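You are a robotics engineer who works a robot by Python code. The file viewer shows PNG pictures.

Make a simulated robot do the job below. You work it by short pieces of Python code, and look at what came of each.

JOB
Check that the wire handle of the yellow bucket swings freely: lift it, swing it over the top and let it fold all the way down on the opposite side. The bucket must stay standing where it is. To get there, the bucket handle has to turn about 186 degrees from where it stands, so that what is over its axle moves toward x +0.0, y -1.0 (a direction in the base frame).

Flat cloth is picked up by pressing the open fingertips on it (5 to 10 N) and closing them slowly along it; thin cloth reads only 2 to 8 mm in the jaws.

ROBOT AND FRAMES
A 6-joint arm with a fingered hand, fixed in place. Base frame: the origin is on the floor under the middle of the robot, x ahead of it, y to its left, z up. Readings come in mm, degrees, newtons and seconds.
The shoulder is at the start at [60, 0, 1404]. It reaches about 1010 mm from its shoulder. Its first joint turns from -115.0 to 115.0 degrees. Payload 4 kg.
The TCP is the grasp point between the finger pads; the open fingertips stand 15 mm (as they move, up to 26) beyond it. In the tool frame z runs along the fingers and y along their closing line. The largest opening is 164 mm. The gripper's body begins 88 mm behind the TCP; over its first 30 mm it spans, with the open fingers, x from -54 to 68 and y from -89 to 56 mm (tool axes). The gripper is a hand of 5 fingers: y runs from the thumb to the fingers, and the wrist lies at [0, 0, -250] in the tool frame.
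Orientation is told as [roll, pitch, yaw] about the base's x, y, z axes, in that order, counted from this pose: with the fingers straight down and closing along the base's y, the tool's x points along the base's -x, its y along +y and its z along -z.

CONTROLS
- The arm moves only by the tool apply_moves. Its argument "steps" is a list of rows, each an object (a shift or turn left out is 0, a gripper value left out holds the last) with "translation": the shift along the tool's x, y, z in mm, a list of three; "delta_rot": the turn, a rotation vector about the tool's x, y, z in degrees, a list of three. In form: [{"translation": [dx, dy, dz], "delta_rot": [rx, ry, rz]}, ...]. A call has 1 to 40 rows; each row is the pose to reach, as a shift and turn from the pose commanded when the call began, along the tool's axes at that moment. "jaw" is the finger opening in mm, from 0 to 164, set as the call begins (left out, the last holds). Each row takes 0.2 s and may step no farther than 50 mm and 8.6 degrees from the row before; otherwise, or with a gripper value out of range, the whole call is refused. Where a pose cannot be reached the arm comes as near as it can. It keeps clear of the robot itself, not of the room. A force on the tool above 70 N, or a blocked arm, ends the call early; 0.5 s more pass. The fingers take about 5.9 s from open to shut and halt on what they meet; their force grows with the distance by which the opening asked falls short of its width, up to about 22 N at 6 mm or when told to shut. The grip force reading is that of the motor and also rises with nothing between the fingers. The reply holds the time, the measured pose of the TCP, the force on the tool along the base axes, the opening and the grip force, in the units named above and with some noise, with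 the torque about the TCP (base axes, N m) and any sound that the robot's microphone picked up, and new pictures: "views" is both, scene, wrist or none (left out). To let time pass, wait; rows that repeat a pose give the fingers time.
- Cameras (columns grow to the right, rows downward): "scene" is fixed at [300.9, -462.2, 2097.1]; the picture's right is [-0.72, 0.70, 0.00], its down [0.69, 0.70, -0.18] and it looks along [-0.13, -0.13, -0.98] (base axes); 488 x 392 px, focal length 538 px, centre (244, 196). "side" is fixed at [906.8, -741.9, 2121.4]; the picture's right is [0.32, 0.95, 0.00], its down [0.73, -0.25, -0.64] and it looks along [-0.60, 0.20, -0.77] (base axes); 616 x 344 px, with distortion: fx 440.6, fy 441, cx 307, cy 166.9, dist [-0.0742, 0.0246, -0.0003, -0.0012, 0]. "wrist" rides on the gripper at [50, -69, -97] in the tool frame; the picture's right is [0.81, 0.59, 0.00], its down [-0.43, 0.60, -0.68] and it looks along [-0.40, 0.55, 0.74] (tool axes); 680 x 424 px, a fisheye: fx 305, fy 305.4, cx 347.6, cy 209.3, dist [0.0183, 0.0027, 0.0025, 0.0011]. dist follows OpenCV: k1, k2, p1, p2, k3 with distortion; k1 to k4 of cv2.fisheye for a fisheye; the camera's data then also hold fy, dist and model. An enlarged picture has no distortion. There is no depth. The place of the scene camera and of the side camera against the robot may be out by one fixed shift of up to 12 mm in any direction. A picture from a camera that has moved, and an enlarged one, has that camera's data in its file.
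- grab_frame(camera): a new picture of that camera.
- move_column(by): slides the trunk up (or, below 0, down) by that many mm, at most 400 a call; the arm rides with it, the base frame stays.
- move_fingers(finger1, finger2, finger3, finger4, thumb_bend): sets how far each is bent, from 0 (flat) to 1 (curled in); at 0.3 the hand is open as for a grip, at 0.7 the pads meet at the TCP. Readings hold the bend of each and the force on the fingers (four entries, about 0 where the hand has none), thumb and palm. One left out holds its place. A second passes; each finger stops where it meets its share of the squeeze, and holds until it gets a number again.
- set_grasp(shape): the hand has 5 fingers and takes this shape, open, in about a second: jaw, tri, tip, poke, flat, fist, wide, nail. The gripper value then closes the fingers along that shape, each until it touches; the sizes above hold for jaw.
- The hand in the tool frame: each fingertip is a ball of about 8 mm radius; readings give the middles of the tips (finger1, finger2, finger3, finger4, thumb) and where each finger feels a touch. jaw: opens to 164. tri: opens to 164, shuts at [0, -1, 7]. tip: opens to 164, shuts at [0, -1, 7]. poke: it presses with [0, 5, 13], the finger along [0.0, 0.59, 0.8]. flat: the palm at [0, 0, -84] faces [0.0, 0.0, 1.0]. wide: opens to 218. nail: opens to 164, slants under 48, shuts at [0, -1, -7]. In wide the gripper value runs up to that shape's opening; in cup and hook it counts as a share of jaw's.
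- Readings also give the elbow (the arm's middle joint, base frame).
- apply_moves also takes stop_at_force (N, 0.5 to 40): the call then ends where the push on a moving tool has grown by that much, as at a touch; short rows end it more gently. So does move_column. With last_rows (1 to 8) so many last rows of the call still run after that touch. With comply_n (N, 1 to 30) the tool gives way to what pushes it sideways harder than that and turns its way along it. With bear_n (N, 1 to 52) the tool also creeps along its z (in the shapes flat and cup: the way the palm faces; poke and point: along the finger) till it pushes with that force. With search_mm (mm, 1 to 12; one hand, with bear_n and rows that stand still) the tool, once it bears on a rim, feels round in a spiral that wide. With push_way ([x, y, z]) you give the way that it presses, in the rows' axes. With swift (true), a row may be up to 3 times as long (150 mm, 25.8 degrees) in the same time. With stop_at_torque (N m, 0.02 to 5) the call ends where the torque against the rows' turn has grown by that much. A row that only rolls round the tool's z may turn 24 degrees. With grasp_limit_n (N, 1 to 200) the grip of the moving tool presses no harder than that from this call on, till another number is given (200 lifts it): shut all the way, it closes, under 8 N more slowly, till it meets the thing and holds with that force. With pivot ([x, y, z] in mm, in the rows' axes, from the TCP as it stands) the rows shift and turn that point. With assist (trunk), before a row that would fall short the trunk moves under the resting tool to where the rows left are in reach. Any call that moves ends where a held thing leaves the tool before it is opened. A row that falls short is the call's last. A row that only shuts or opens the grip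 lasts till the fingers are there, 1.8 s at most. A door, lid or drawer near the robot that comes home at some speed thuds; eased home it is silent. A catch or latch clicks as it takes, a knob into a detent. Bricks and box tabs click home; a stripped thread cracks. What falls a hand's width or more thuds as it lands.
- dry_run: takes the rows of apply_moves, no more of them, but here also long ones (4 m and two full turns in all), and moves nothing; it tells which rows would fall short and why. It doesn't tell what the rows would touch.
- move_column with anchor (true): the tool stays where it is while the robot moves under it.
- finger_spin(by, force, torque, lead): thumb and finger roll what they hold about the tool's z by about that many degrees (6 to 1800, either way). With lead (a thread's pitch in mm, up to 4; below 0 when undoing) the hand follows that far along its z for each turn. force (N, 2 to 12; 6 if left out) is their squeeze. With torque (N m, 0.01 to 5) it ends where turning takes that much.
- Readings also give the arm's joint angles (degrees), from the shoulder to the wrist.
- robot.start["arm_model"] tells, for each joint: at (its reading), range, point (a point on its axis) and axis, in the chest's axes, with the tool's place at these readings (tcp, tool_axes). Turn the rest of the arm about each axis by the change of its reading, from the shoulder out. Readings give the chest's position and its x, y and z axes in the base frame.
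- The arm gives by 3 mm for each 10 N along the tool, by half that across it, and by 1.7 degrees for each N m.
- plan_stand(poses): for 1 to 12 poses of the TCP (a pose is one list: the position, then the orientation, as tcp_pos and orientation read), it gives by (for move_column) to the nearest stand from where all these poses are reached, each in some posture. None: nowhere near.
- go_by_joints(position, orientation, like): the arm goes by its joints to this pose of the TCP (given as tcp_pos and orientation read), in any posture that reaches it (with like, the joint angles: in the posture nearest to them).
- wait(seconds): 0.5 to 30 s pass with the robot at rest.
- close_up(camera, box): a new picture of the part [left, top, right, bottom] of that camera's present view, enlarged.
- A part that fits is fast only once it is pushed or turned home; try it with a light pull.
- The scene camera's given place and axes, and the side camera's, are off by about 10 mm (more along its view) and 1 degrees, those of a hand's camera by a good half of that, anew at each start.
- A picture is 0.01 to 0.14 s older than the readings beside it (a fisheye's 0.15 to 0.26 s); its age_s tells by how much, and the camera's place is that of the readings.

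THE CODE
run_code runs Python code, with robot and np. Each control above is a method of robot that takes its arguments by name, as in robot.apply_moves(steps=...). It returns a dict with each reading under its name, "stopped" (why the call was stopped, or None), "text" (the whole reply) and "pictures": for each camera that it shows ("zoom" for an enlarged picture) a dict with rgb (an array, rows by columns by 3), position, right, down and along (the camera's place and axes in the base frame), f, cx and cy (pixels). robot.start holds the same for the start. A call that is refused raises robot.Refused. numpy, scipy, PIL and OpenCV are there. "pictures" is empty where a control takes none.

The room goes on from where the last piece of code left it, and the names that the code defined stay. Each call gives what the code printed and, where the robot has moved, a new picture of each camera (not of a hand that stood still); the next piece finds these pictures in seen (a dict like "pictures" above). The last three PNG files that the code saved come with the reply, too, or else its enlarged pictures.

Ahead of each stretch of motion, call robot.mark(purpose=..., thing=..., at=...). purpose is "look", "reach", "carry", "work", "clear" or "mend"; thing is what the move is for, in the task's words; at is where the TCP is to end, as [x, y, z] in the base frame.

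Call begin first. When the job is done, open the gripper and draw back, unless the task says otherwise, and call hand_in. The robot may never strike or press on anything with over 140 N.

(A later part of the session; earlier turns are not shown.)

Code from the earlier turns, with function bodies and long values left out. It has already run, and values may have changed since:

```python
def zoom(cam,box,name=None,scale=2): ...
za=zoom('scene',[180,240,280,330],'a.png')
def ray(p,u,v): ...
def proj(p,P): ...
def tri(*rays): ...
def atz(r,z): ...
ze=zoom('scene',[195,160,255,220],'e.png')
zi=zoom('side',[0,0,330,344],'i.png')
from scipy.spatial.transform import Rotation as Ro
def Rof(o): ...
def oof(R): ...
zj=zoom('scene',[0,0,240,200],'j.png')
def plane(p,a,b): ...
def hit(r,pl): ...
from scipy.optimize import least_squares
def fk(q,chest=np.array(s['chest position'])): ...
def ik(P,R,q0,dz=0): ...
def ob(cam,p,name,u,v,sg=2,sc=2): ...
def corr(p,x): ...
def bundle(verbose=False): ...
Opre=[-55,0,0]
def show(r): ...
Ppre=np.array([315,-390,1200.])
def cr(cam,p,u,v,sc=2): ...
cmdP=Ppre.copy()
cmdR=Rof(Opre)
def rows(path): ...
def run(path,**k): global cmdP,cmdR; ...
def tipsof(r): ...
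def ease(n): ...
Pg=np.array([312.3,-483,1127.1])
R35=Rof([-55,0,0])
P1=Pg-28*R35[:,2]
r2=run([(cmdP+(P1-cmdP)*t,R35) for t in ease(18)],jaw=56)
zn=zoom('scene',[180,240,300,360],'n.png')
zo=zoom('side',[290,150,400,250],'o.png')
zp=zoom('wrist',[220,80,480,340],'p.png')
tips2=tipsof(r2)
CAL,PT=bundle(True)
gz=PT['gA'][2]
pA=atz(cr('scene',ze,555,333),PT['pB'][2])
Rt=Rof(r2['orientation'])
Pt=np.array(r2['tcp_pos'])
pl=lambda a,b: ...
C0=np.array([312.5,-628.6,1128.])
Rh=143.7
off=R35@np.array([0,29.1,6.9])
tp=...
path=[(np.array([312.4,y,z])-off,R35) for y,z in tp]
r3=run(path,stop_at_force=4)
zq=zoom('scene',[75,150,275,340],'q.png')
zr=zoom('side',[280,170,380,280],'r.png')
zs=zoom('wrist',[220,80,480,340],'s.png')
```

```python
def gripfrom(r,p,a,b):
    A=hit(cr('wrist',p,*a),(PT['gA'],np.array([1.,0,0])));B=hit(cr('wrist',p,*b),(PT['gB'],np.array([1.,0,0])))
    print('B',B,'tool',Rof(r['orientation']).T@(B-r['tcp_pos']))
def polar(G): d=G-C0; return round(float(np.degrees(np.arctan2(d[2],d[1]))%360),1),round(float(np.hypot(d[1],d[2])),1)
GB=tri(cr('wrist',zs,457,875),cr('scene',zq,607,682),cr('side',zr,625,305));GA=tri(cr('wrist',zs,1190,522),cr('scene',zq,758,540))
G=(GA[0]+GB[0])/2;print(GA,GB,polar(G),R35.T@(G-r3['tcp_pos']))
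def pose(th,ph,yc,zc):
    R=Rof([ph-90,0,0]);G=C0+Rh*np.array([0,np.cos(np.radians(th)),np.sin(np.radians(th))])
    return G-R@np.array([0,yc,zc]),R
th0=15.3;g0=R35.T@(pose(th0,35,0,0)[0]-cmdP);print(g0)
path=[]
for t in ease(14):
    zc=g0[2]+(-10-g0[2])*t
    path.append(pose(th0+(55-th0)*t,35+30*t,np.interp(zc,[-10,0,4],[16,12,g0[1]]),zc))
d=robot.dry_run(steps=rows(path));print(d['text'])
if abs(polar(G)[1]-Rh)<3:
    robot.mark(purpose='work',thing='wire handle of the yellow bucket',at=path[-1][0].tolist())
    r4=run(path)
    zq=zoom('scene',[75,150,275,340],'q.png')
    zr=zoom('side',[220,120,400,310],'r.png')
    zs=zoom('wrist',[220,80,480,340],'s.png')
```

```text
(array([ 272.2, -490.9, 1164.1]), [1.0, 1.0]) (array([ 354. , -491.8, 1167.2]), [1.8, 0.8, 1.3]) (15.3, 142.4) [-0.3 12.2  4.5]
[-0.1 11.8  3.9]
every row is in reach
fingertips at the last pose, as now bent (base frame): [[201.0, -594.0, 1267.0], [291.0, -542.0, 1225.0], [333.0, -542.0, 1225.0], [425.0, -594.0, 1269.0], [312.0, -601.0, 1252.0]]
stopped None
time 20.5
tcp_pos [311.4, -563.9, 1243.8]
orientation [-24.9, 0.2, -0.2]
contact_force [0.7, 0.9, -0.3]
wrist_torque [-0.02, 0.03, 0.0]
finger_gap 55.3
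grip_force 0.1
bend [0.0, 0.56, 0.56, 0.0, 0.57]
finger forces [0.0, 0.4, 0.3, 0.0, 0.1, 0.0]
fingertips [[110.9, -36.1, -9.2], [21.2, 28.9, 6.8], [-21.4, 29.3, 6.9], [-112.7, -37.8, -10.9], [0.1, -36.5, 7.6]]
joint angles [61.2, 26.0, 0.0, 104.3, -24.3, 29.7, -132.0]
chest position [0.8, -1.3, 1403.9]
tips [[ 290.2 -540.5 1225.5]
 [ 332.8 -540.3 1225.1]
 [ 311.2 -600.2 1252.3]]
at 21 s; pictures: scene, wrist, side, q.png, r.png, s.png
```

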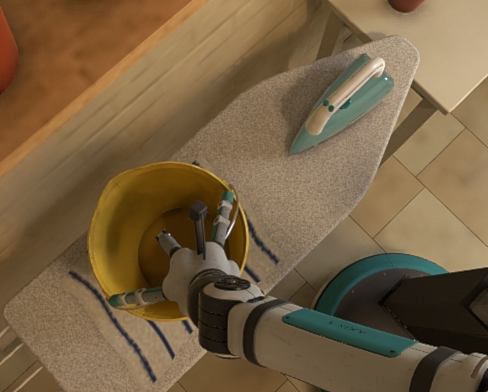

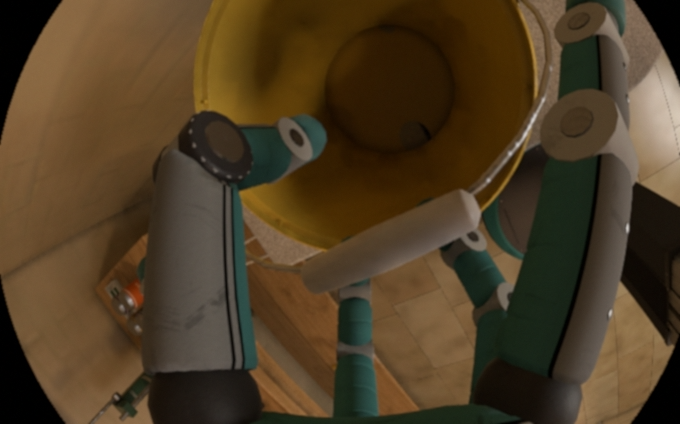

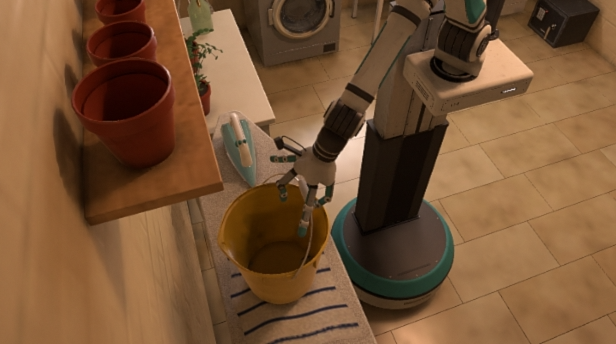

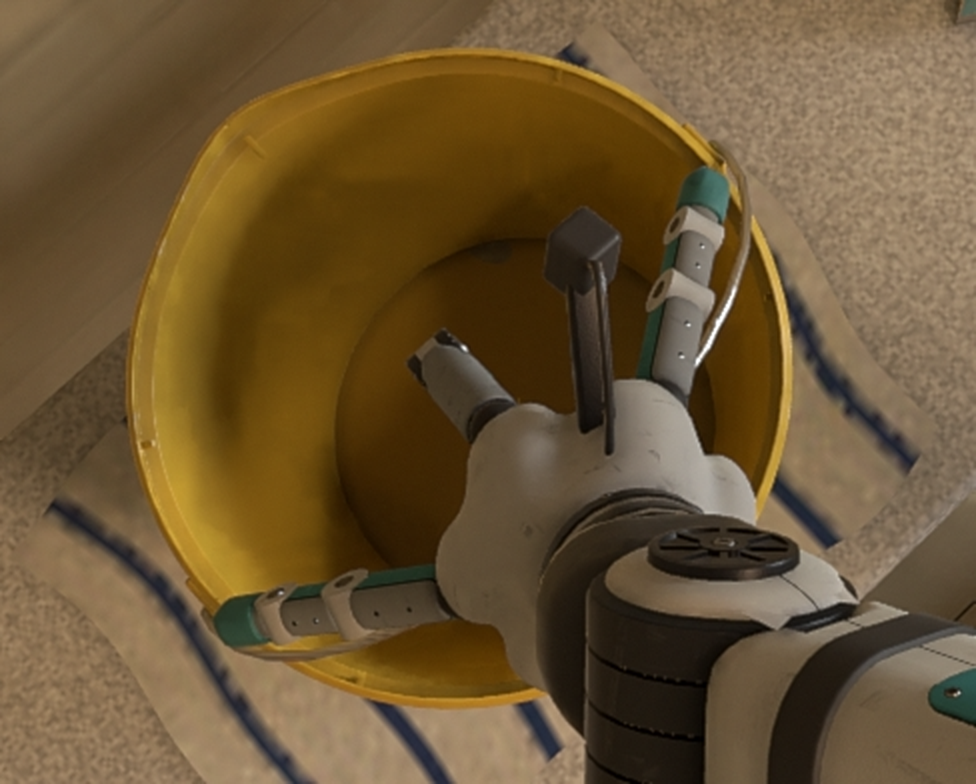

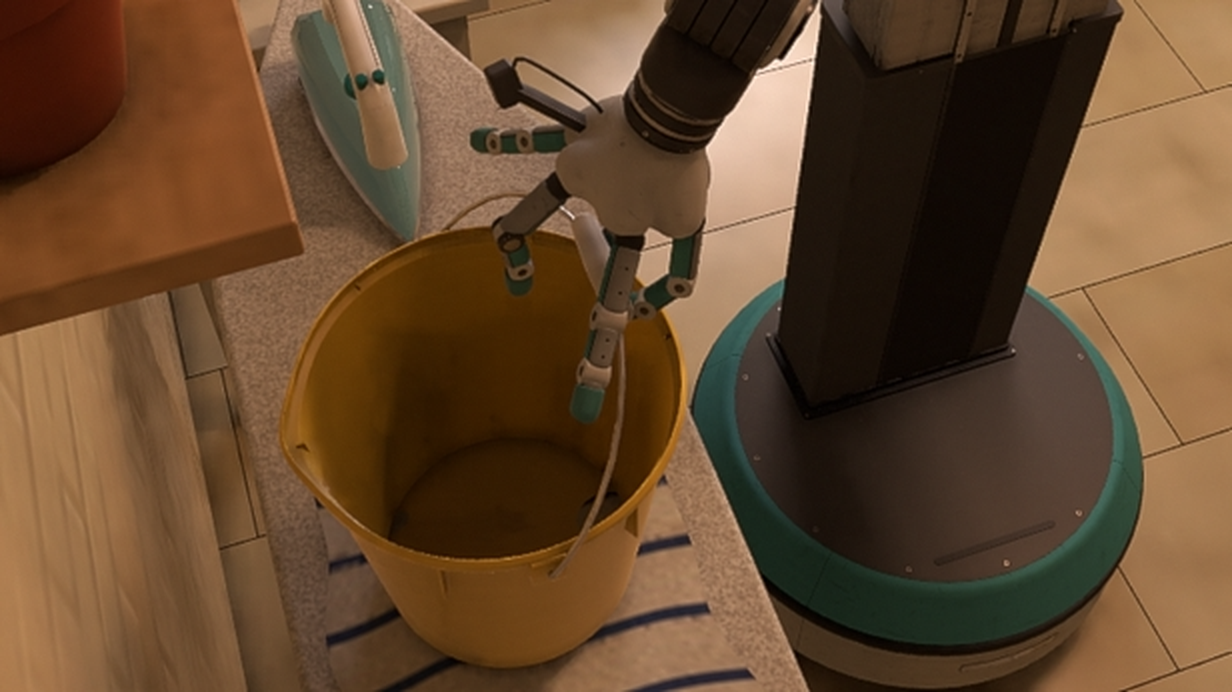

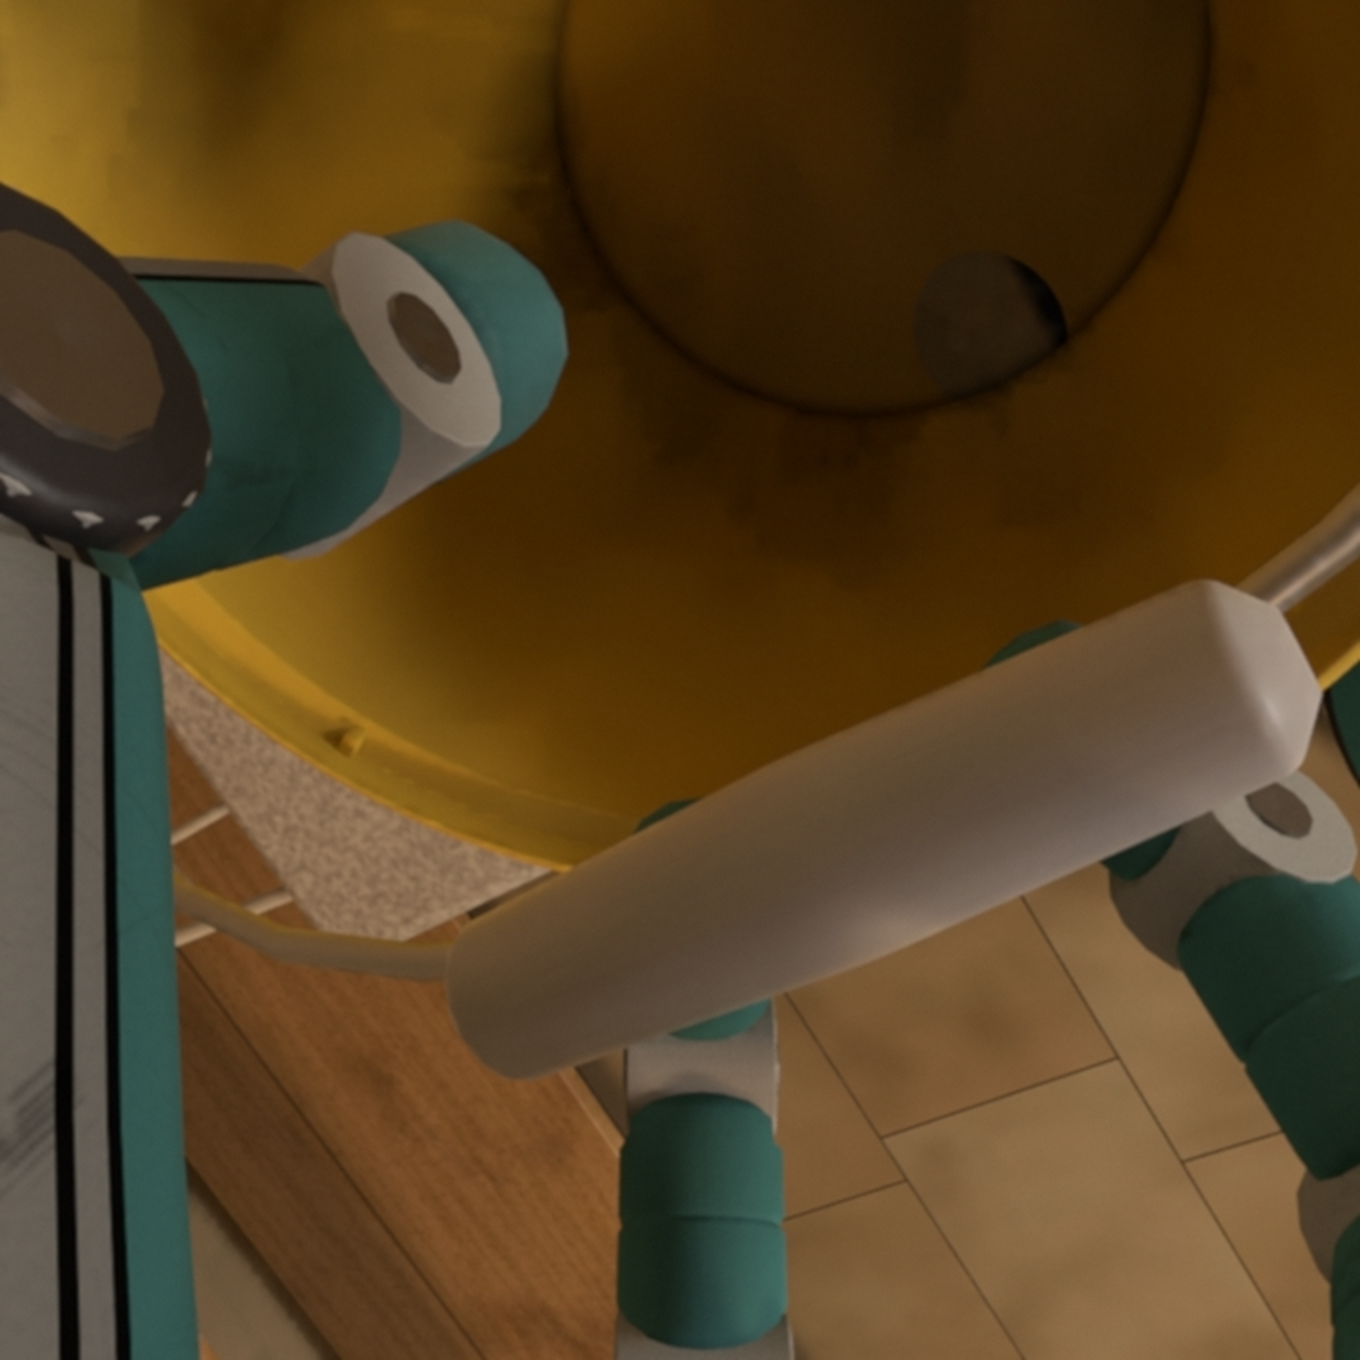

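```python
path=[]
for i,t in enumerate(ease(20)):
    u=min(1,(i+1)/8)
    path.append(pose(55+(120-55)*t,65+13*min(1,t*1.5),16*(1-u),-10-2*u))
def clear(path,q):
    out=[]
    for P,R in path:
        q,c,o=ik(P,R,q)
        seg=np.r_[np.linspace(o[4],o[5],20),np.linspace(o[5],P,20)]
        out.append(np.hypot(np.maximum(seg[:,1]+733.7,0),np.maximum(1517-seg[:,2],0)).min())
    return np.array(out),q
cl,q=clear(path,r4['joint angles']);print(cl,q)
d=robot.dry_run(steps=rows(path));print(d['text'])
if cl.min()>75 and 'every row' in d['text']:
    robot.mark(purpose='work',thing='wire handle of the yellow bucket',at=path[-1][0].tolist())
    r5=run(path,jaw=17,grasp_limit_n=8)
    zq=zoom('scene',[75,150,275,340],'q.png')
    zr=zoom('side',[190,120,370,310],'r.png')
    zs=zoom('wrist',[220,80,480,340],'s.png')
```

```text
[269.  266.5 261.3 253.7 244.1 232.7 219.8 205.9 189.1 172.  154.8 138.
 125.9 116.4 107.8 100.8  95.3  91.6  89.3  88.6] [  68.8   52.9    0.    56.9   -5.    59.1 -156.6]
every row is in reach
fingertips at the last pose, as now bent (base frame): [[201.0, -736.0, 1257.0], [291.0, -676.0, 1228.0], [333.0, -676.0, 1228.0], [425.0, -737.0, 1259.0], [312.0, -740.0, 1241.0]]
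time: 24.4
tcp_pos: [312.6, -693.6, 1244.5]
orientation: [-11.9, 0.0, 0.0]
contact_force: [0.1, 0.6, -0.4]
wrist_torque: [0.03, 0.03, 0.0]
finger_gap: 16.7
grip_force: 0.1
shape: tri
bend: [0.0, 0.66, 0.66, 0.0, 0.66]
finger forces: [0.1, 0.1, 0.1, 0.1, 0.2, 0.1]
fingertips: [[112.6, -35.9, -10.1], [10.3, 13.2, 6.6], [-9.5, 13.3, 7.1], [-112.7, -37.8, -10.9], [-0.4, -17.0, 6.6]]
joint angles: [68.5, 50.3, 0.0, 60.6, -5.1, 58.0, -156.2]
elbow: [168.7, -277.7, 1599.9]
joints allow a turn about the tool's z of: [320.0, -10.0]
trunk travel left (down, up): [-932.0, 58.0]
chest position: [1.1, -2.5, 1404.0]
chest axes: [[1.0, 0.0, -0.0006], [0.0, 1.0, 0.0016], [0.0006, -0.0016, 1.0]]
stopped in row 18: the held thing left the tool; the commanded pose is now the measured one
stopped stopped in row 18: the held thing left the tool; the commanded pose is now the measured one
time 24.4
tcp_pos [312.6, -693.6, 1244.5]
orientation [-11.9, 0.0, 0.0]
contact_force [0.1, 0.6, -0.4]
wrist_torque [0.03, 0.03, 0.0]
finger_gap 16.7
grip_force 0.1
bend [0.0, 0.66, 0.66, 0.0, 0.66]
finger forces [0.1, 0.1, 0.1, 0.1, 0.2, 0.1]
fingertips [[112.6, -35.9, -10.1], [10.3, 13.2, 6.6], [-9.5, 13.3, 7.1], [-112.7, -37.8, -10.9], [-0.4, -17.0, 6.6]]
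joint angles [68.5, 50.3, 0.0, 60.6, -5.1, 58.0, -156.2]
chest position [1.1, -2.5, 1404.0]
tips [[ 302.3 -682.  1235.3]
 [ 322.1 -682.  1234.8]
 [ 313.  -711.6 1241.5]]
at 24 s; pictures: scene, wrist, side, q.png, r.png, s.png
```

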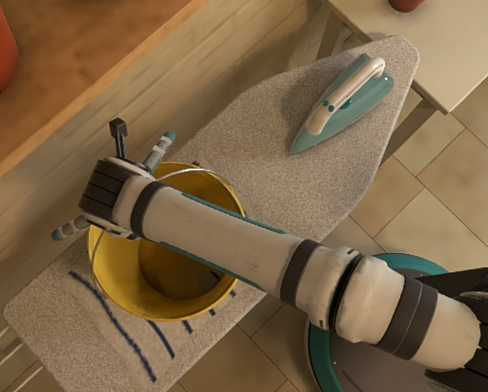

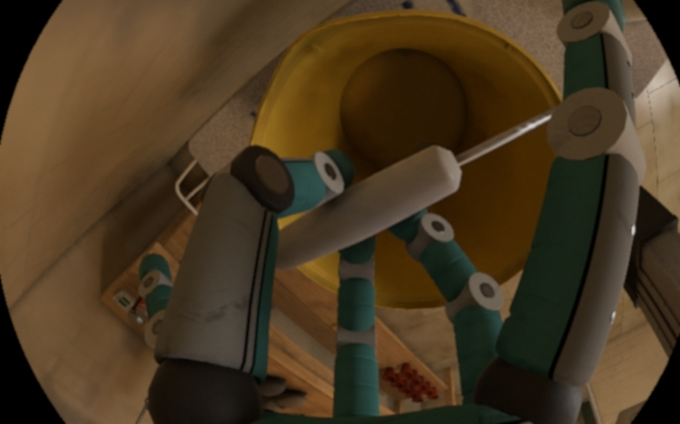

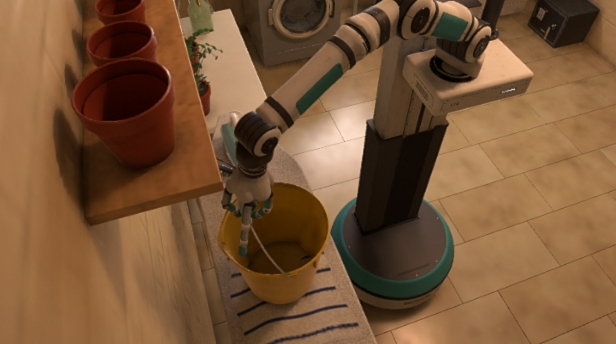

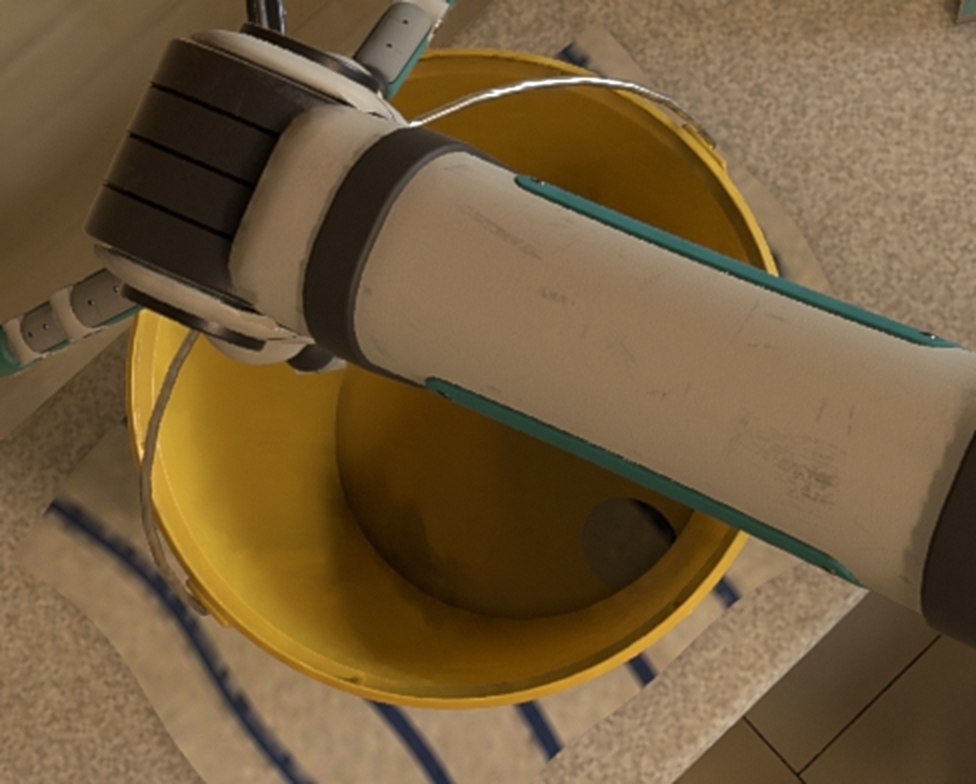

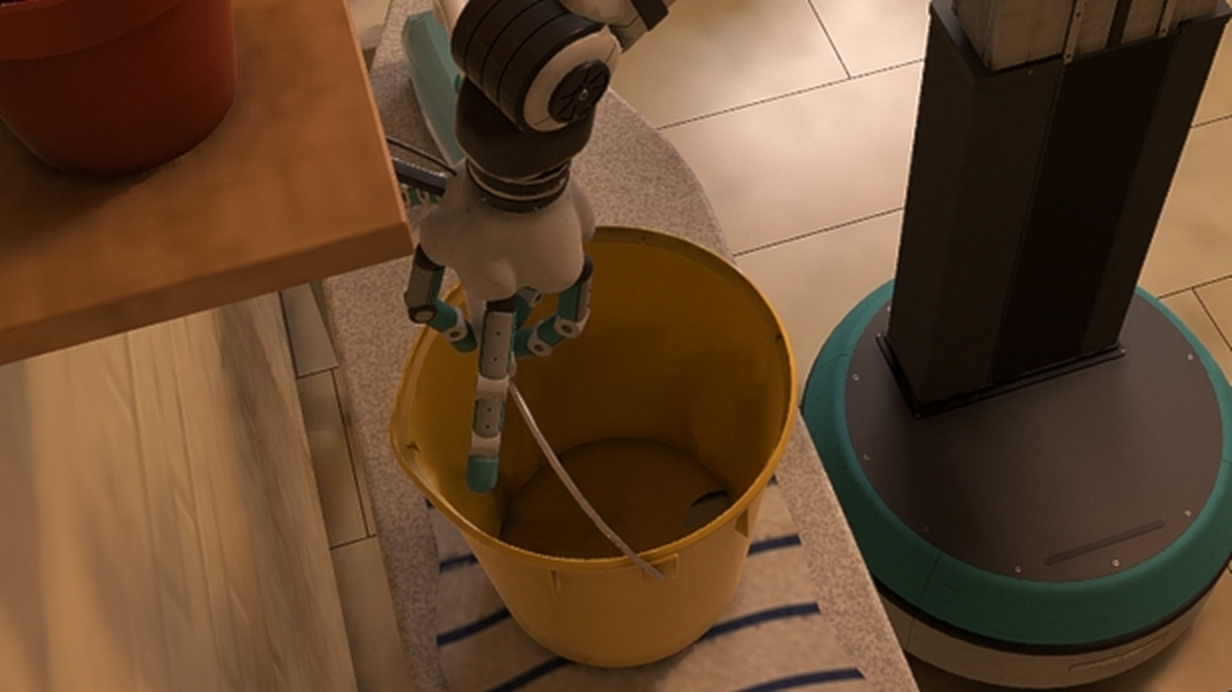

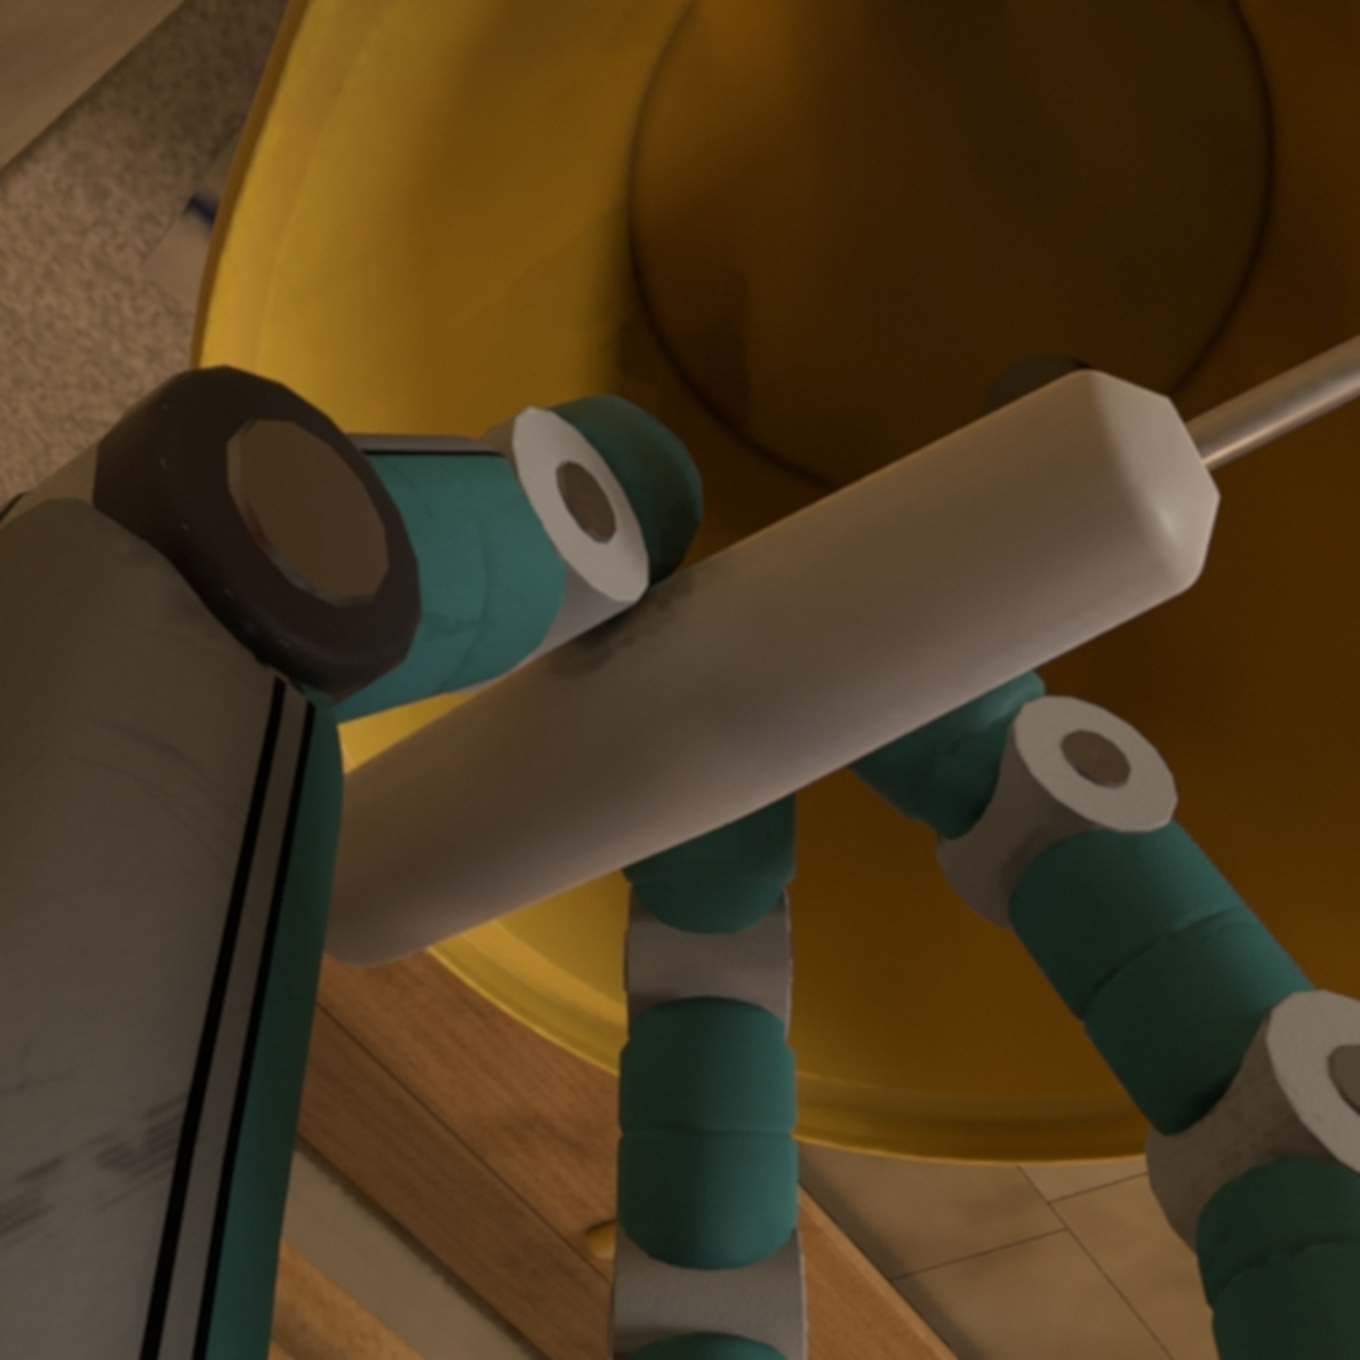

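```python
def gripfit(r,p,e1,e2,rad=10.3):
    # silhouette points on the two long edges -> cylinder centre (y,z); axis along x
    rs=[cr('wrist',p,*e) for e in e1+e2]; sg=[1]*len(e1)+[-1]*len(e2)
    def f(x):
        o=[]
        for (a,d),g in zip(rs,sg):
            n=np.cross([1,0,0],d);n/=np.linalg.norm(n);o.append((np.array([0,*x])-a)@n-g*rad)
        return o
    z=least_squares(f,r['tcp_pos'][1:]);G=np.array([312.5,*z.x])
    print(G,polar(G),'tool',Rof(r['orientation']).T@(G-r['tcp_pos']),z.fun);return G
G=gripfit(r5,zs,[(750,537)],[(850,770)])
A=hit(cr('wrist',zs,1160,470),(PT['gA'],np.array([1.,0,0])));print(A,polar(A),Rof(r5['orientation']).T@(A-r5['tcp_pos']))
for th in (114,116,118,120):
    Gm=pose(th,78,0,0)[0];print(th,proj(corr(zs,CAL['wrist']),Gm)*2,Rof(r5['orientation']).T@(Gm-r5['tcp_pos']))
for th,ph in [(130,76),(140,76),(150,79),(160,83),(165,85),(168,86)]:
    P,R=pose(th,ph,-2,-6);cl,q=clear([(P,R)],r5['joint angles'])
    print(th,ph,P,cl,q,'fingers',P+R@[0,13.2,7],'thumb',P+R@[0,-17,7],'open40',P+R@[0,22.7,7])
```

```text
[ 312.5 -694.2 1254.4] (117.4, 142.4) tool [ 0.1 -2.6 -9.6] [0. 0.]
[ 270.9 -707.2 1280.6] (117.3, 171.7) [ 41.7 -20.8 -32.5]
114 [[752.2 793. ]] [  0.1   3.4 -15.8]
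116 [[724.5 739.6]] [  0.1  -0.6 -12.8]
118 [[697.5 686. ]] [ 0.1 -4.6 -9.6]
120 [[671.3 632.3]] [ 0.1 -8.3 -6.4]
130 76 [ 312.5 -720.5 1231.8] [85.1] [  69.    55.5    0.    53.9   -5.9   57.6 -156.5] fingers [ 312.5 -709.4 1221.8] thumb [ 312.5 -738.7 1229.1] open40 [ 312.5 -700.1 1219.5]
140 76 [ 312.5 -738.2 1214.1] [82.3] [  69.5   60.7    0.    47.1   -5.6   59.2 -157.2] fingers [ 312.5 -727.1 1204.1] thumb [ 312.5 -756.4 1211.4] open40 [ 312.5 -717.9 1201.8]
150 79 [ 312.5 -752.2 1193.6] [83.3] [  70.3   70.4    0.    31.8   -4.    67.5 -159.1] fingers [ 312.5 -740.6 1184.2] thumb [ 312.5 -770.3 1190. ] open40 [ 312.5 -731.3 1182.4]
160 83 [ 312.5 -762.4 1170.9] [100.2] [  70.9   82.6    0.    11.8   -2.3   77.  -160.7] fingers [ 312.5 -750.1 1162.4] thumb [ 312.5 -780.1 1166.1] open40 [ 312.5 -740.7 1161.2]
165 85 [ 312.5 -765.9 1159. ] [111.5] [  71.2   83.5    0.    11.8   -1.6   76.4 -161. ] fingers [ 312.5 -753.4 1150.9] thumb [ 312.5 -783.5 1153.5] open40 [ 312.5 -743.9 1150.1]
168 86 [ 312.5 -767.6 1151.8] [118.4] [  71.4   84.     0.    11.8   -1.3   76.  -161.2] fingers [ 312.5 -754.9 1143.8] thumb [ 312.5 -785.  1146. ] open40 [ 312.5 -745.4 1143.2]
at 24 s; pictures: none, as the robot has not moved
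```

```python
print('earlier, resting on the fingers at gap 56:');_=gripfit(r5,zs,[(790,757)],[(880,957)])
Rh=142.6
P0,_=pose(117.4,78.1,-2.6,-9.6);e0=cmdP-P0;print(e0)
path=[]
for t in ease(18):
    P,R=pose(117.4+(164-117.4)*t,78.1-3.1*min(1,2.5*t),-2.6+0.6*t,-9.6+2.6*t*t);path.append((P+e0*(1-t),R))
cl,q=clear(path,r5['joint angles']);print(cl,q)
d=robot.dry_run(steps=rows(path));print(d['text'])
if cl.min()>75 and 'every row' in d['text']:
    robot.mark(purpose='work',thing='wire handle of the yellow bucket',at=path[-1][0].tolist())
    r6=run(path)
    zq=zoom('scene',[75,150,275,340],'q.png')
    zr=zoom('side',[190,170,340,310],'r.png')
    zs=zoom('wrist',[220,80,480,340],'s.png')
```

```text
earlier, resting on the fingers at gap 56:
[ 312.5 -670.1 1248. ] (109.1, 126.9) tool [ 0.1 22.3 -8.2] [-0. -0.]
[ 0.1  0.1 -0.2]
[ 95.3  94.1  92.3  90.4  88.7  87.7  87.8  88.6  89.1  91.2  94.7  99.1
 104.  108.9 113.3 116.9 119.2 120. ] [  70.2   71.4    0.    35.2   -5.8   59.4 -157.8]
every row is in reach
fingertips at the last pose, as now bent (base frame): [[201.0, -798.0, 1180.0], [303.0, -755.0, 1151.0], [323.0, -755.0, 1151.0], [426.0, -799.0, 1181.0], [313.0, -784.0, 1158.0]]
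stopped None
time 28.6
tcp_pos [313.3, -767.1, 1161.0]
orientation [-14.9, -0.1, 0.1]
contact_force [-0.4, -1.7, -0.6]
wrist_torque [-0.01, -0.01, 0.0]
finger_gap 16.7
grip_force 0.0
bend [0.0, 0.66, 0.66, 0.0, 0.66]
finger forces [0.1, 0.0, 0.0, 0.0, 0.7, 0.1]
fingertips [[112.9, -36.3, -11.1], [10.3, 13.2, 6.6], [-9.5, 13.3, 7.1], [-112.7, -37.8, -10.9], [-0.1, -17.1, 6.3]]
joint angles [70.2, 70.2, 0.0, 36.9, -5.7, 58.7, -157.9]
chest position [0.6, -3.0, 1403.1]
tips [[ 303.  -756.1 1151.2]
 [ 322.8 -756.1 1150.7]
 [ 313.4 -785.2 1159.3]]
at 29 s; pictures: scene, wrist, side, q.png, r.png, s.png
```

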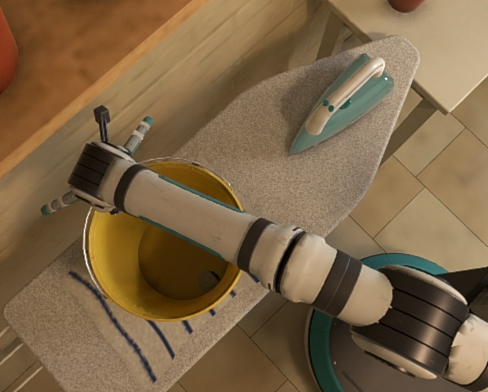

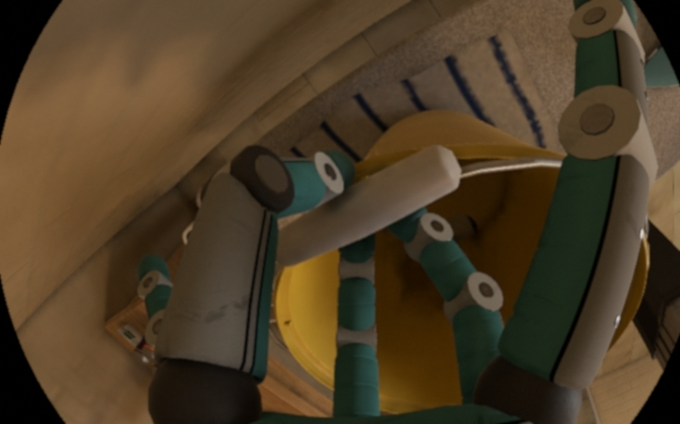

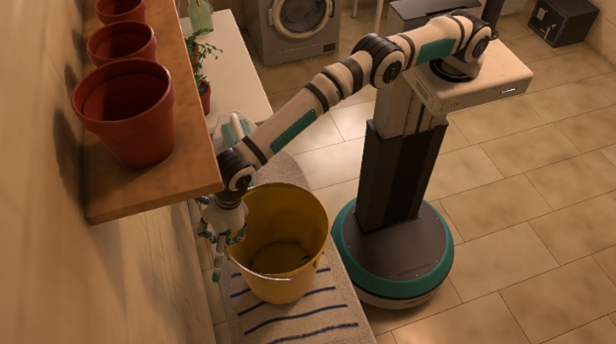

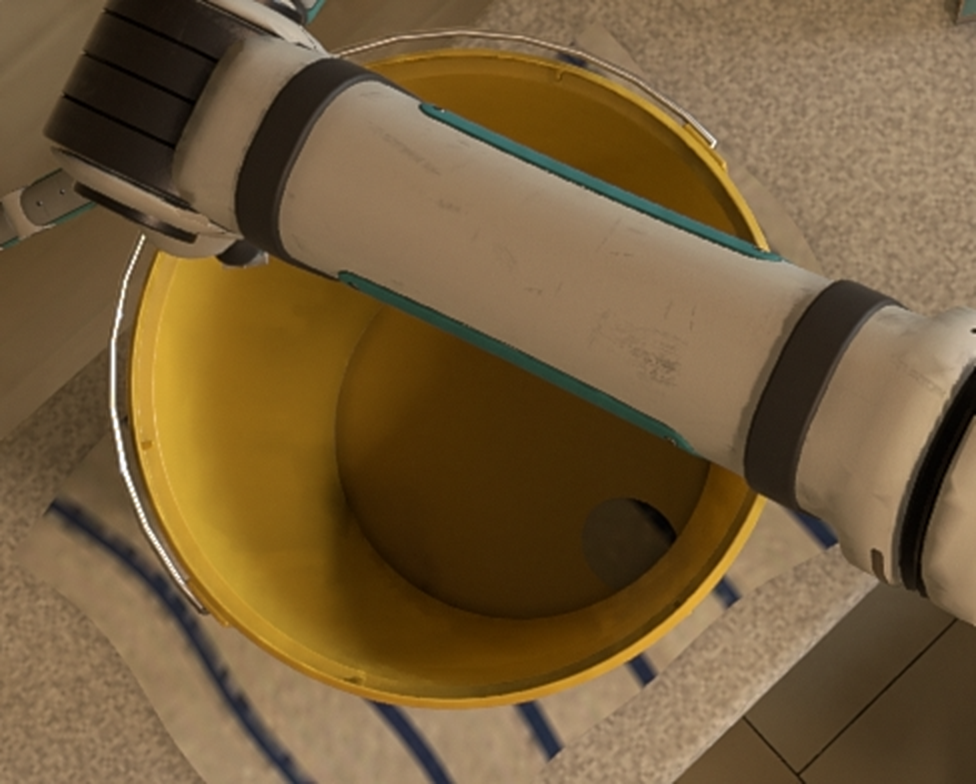

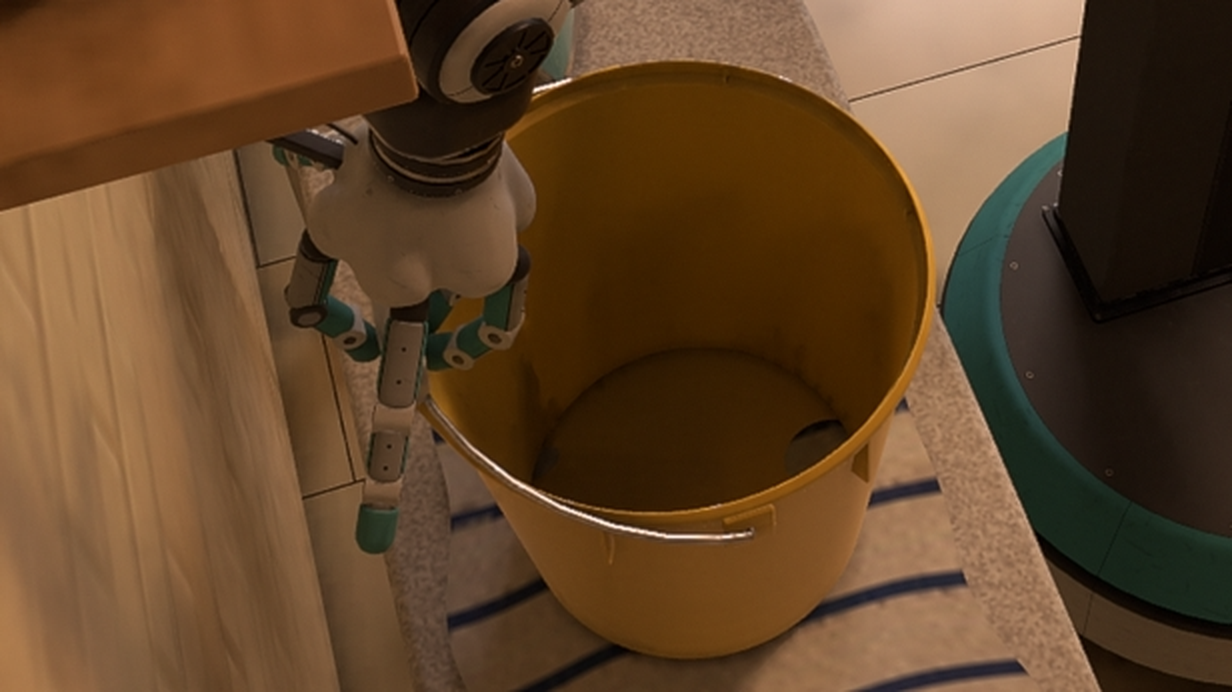

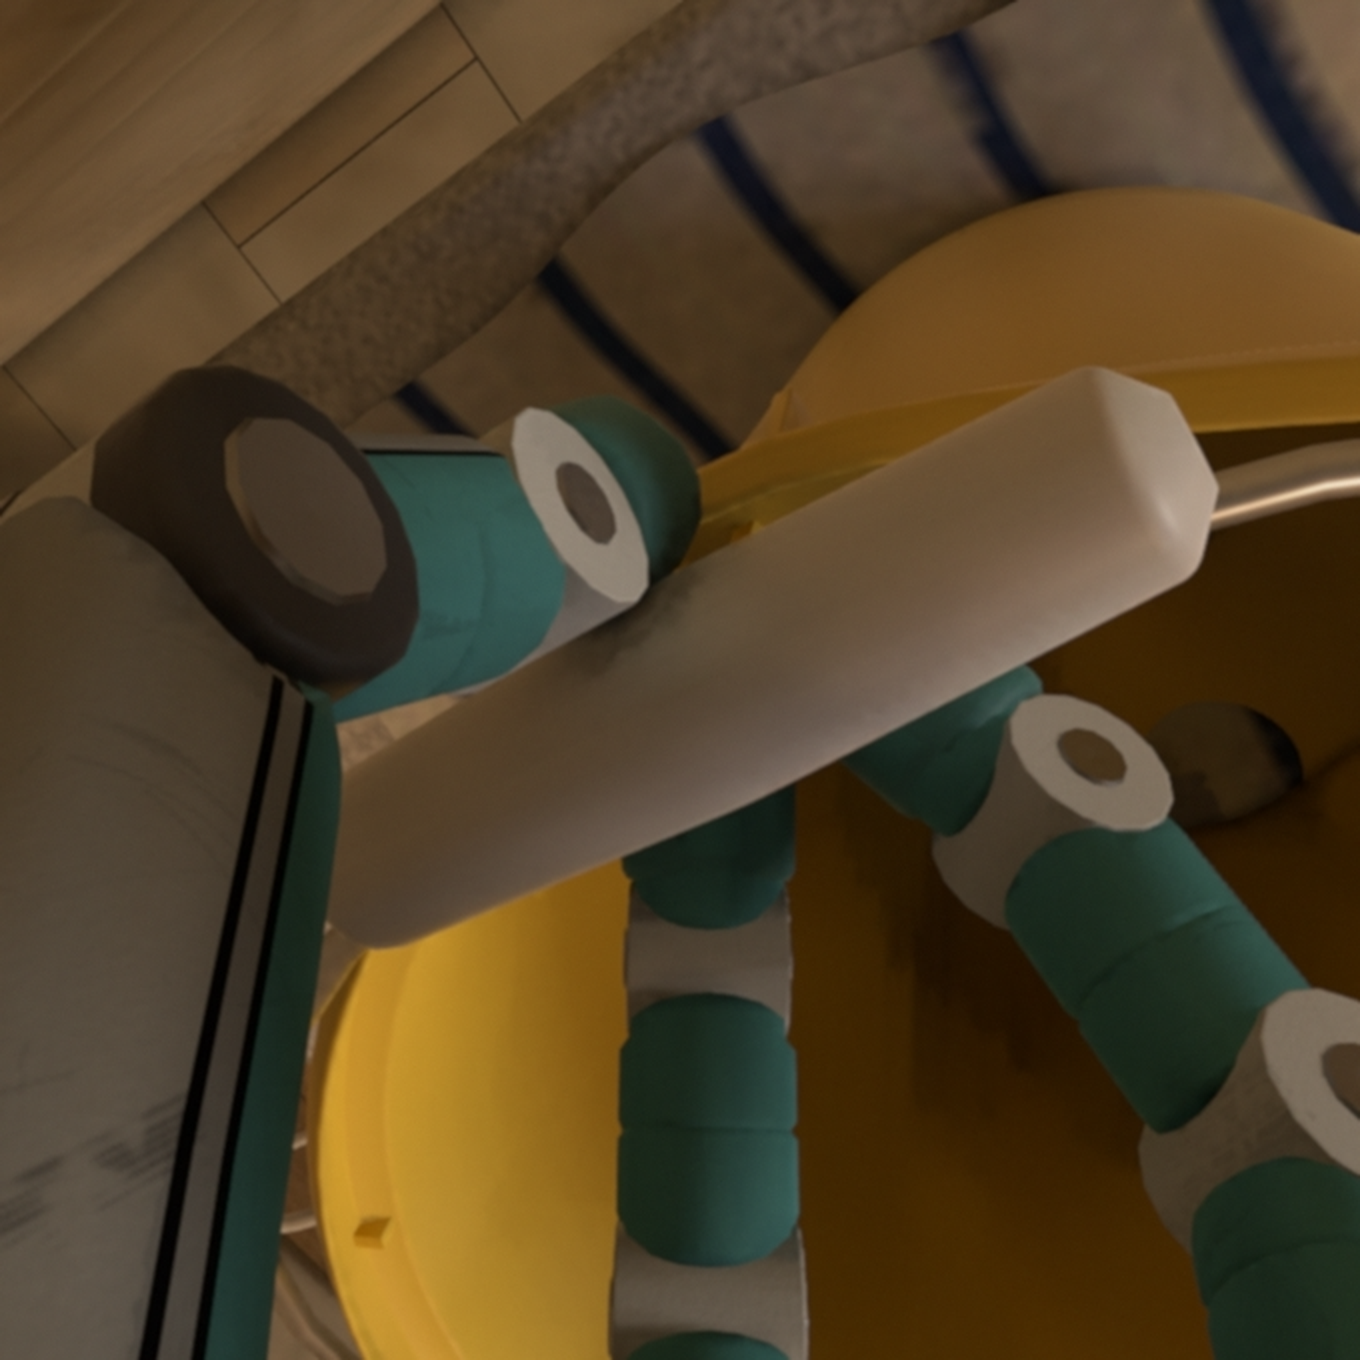

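```python
robot.mark(purpose='clear',thing='wire handle of the yellow bucket',at=(cmdP+[0,0,-3]).tolist())
r7=run([(cmdP+np.array([0,0,-3])*t,cmdR) for t in ease(6)],jaw=52)
print(r7['text'])
zq=zoom('scene',[75,150,275,340],'q.png')
zr=zoom('side',[190,170,340,310],'r.png')
zs=zoom('wrist',[220,40,520,340],'s.png')
```

```text
stopped None
time 30.7
tcp_pos [312.1, -765.9, 1157.9]
orientation [-15.0, -0.1, 0.1]
contact_force [0.1, -0.2, -0.5]
wrist_torque [-0.01, 0.01, 0.0]
finger_gap 52.5
grip_force 0.0
bend [0.0, 0.58, 0.58, 0.0, 0.57]
finger forces [0.0, 0.0, 0.0, 0.0, 0.0, 0.1]
fingertips [[112.9, -36.3, -11.1], [20.6, 27.7, 6.0], [-20.3, 27.4, 7.9], [-112.7, -37.8, -10.9], [0.3, -34.1, 5.4]]
joint angles [70.2, 70.6, 0.0, 36.6, -5.8, 58.7, -157.9]
chest position [0.6, -2.7, 1403.1]
tips [[ 291.5 -740.7 1144.9]
 [ 332.4 -741.4 1143.2]
 [ 311.9 -800.2 1161.5]]
time: 30.7
tcp_pos: [312.1, -765.9, 1157.9]
orientation: [-15.0, -0.1, 0.1]
contact_force: [0.1, -0.2, -0.5]
wrist_torque: [-0.01, 0.01, 0.0]
finger_gap: 52.5
grip_force: 0.0
shape: tri
bend: [0.0, 0.58, 0.58, 0.0, 0.57]
finger forces: [0.0, 0.0, 0.0, 0.0, 0.0, 0.1]
fingertips: [[112.9, -36.3, -11.1], [20.6, 27.7, 6.0], [-20.3, 27.4, 7.9], [-112.7, -37.8, -10.9], [0.3, -34.1, 5.4]]
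joint angles: [70.2, 70.6, 0.0, 36.6, -5.8, 58.7, -157.9]
elbow: [177.1, -327.8, 1480.3]
joints allow a turn about the tool's z of: [330.0, -10.0]
trunk travel left (down, up): [-932.0, 58.0]
chest position: [0.6, -2.7, 1403.1]
chest axes: [[1.0, 0.0, -0.0006], [0.0, 1.0, 0.002], [0.0006, -0.002, 1.0]]
at 31 s; pictures: scene, wrist, side, q.png, r.png, s.png
```

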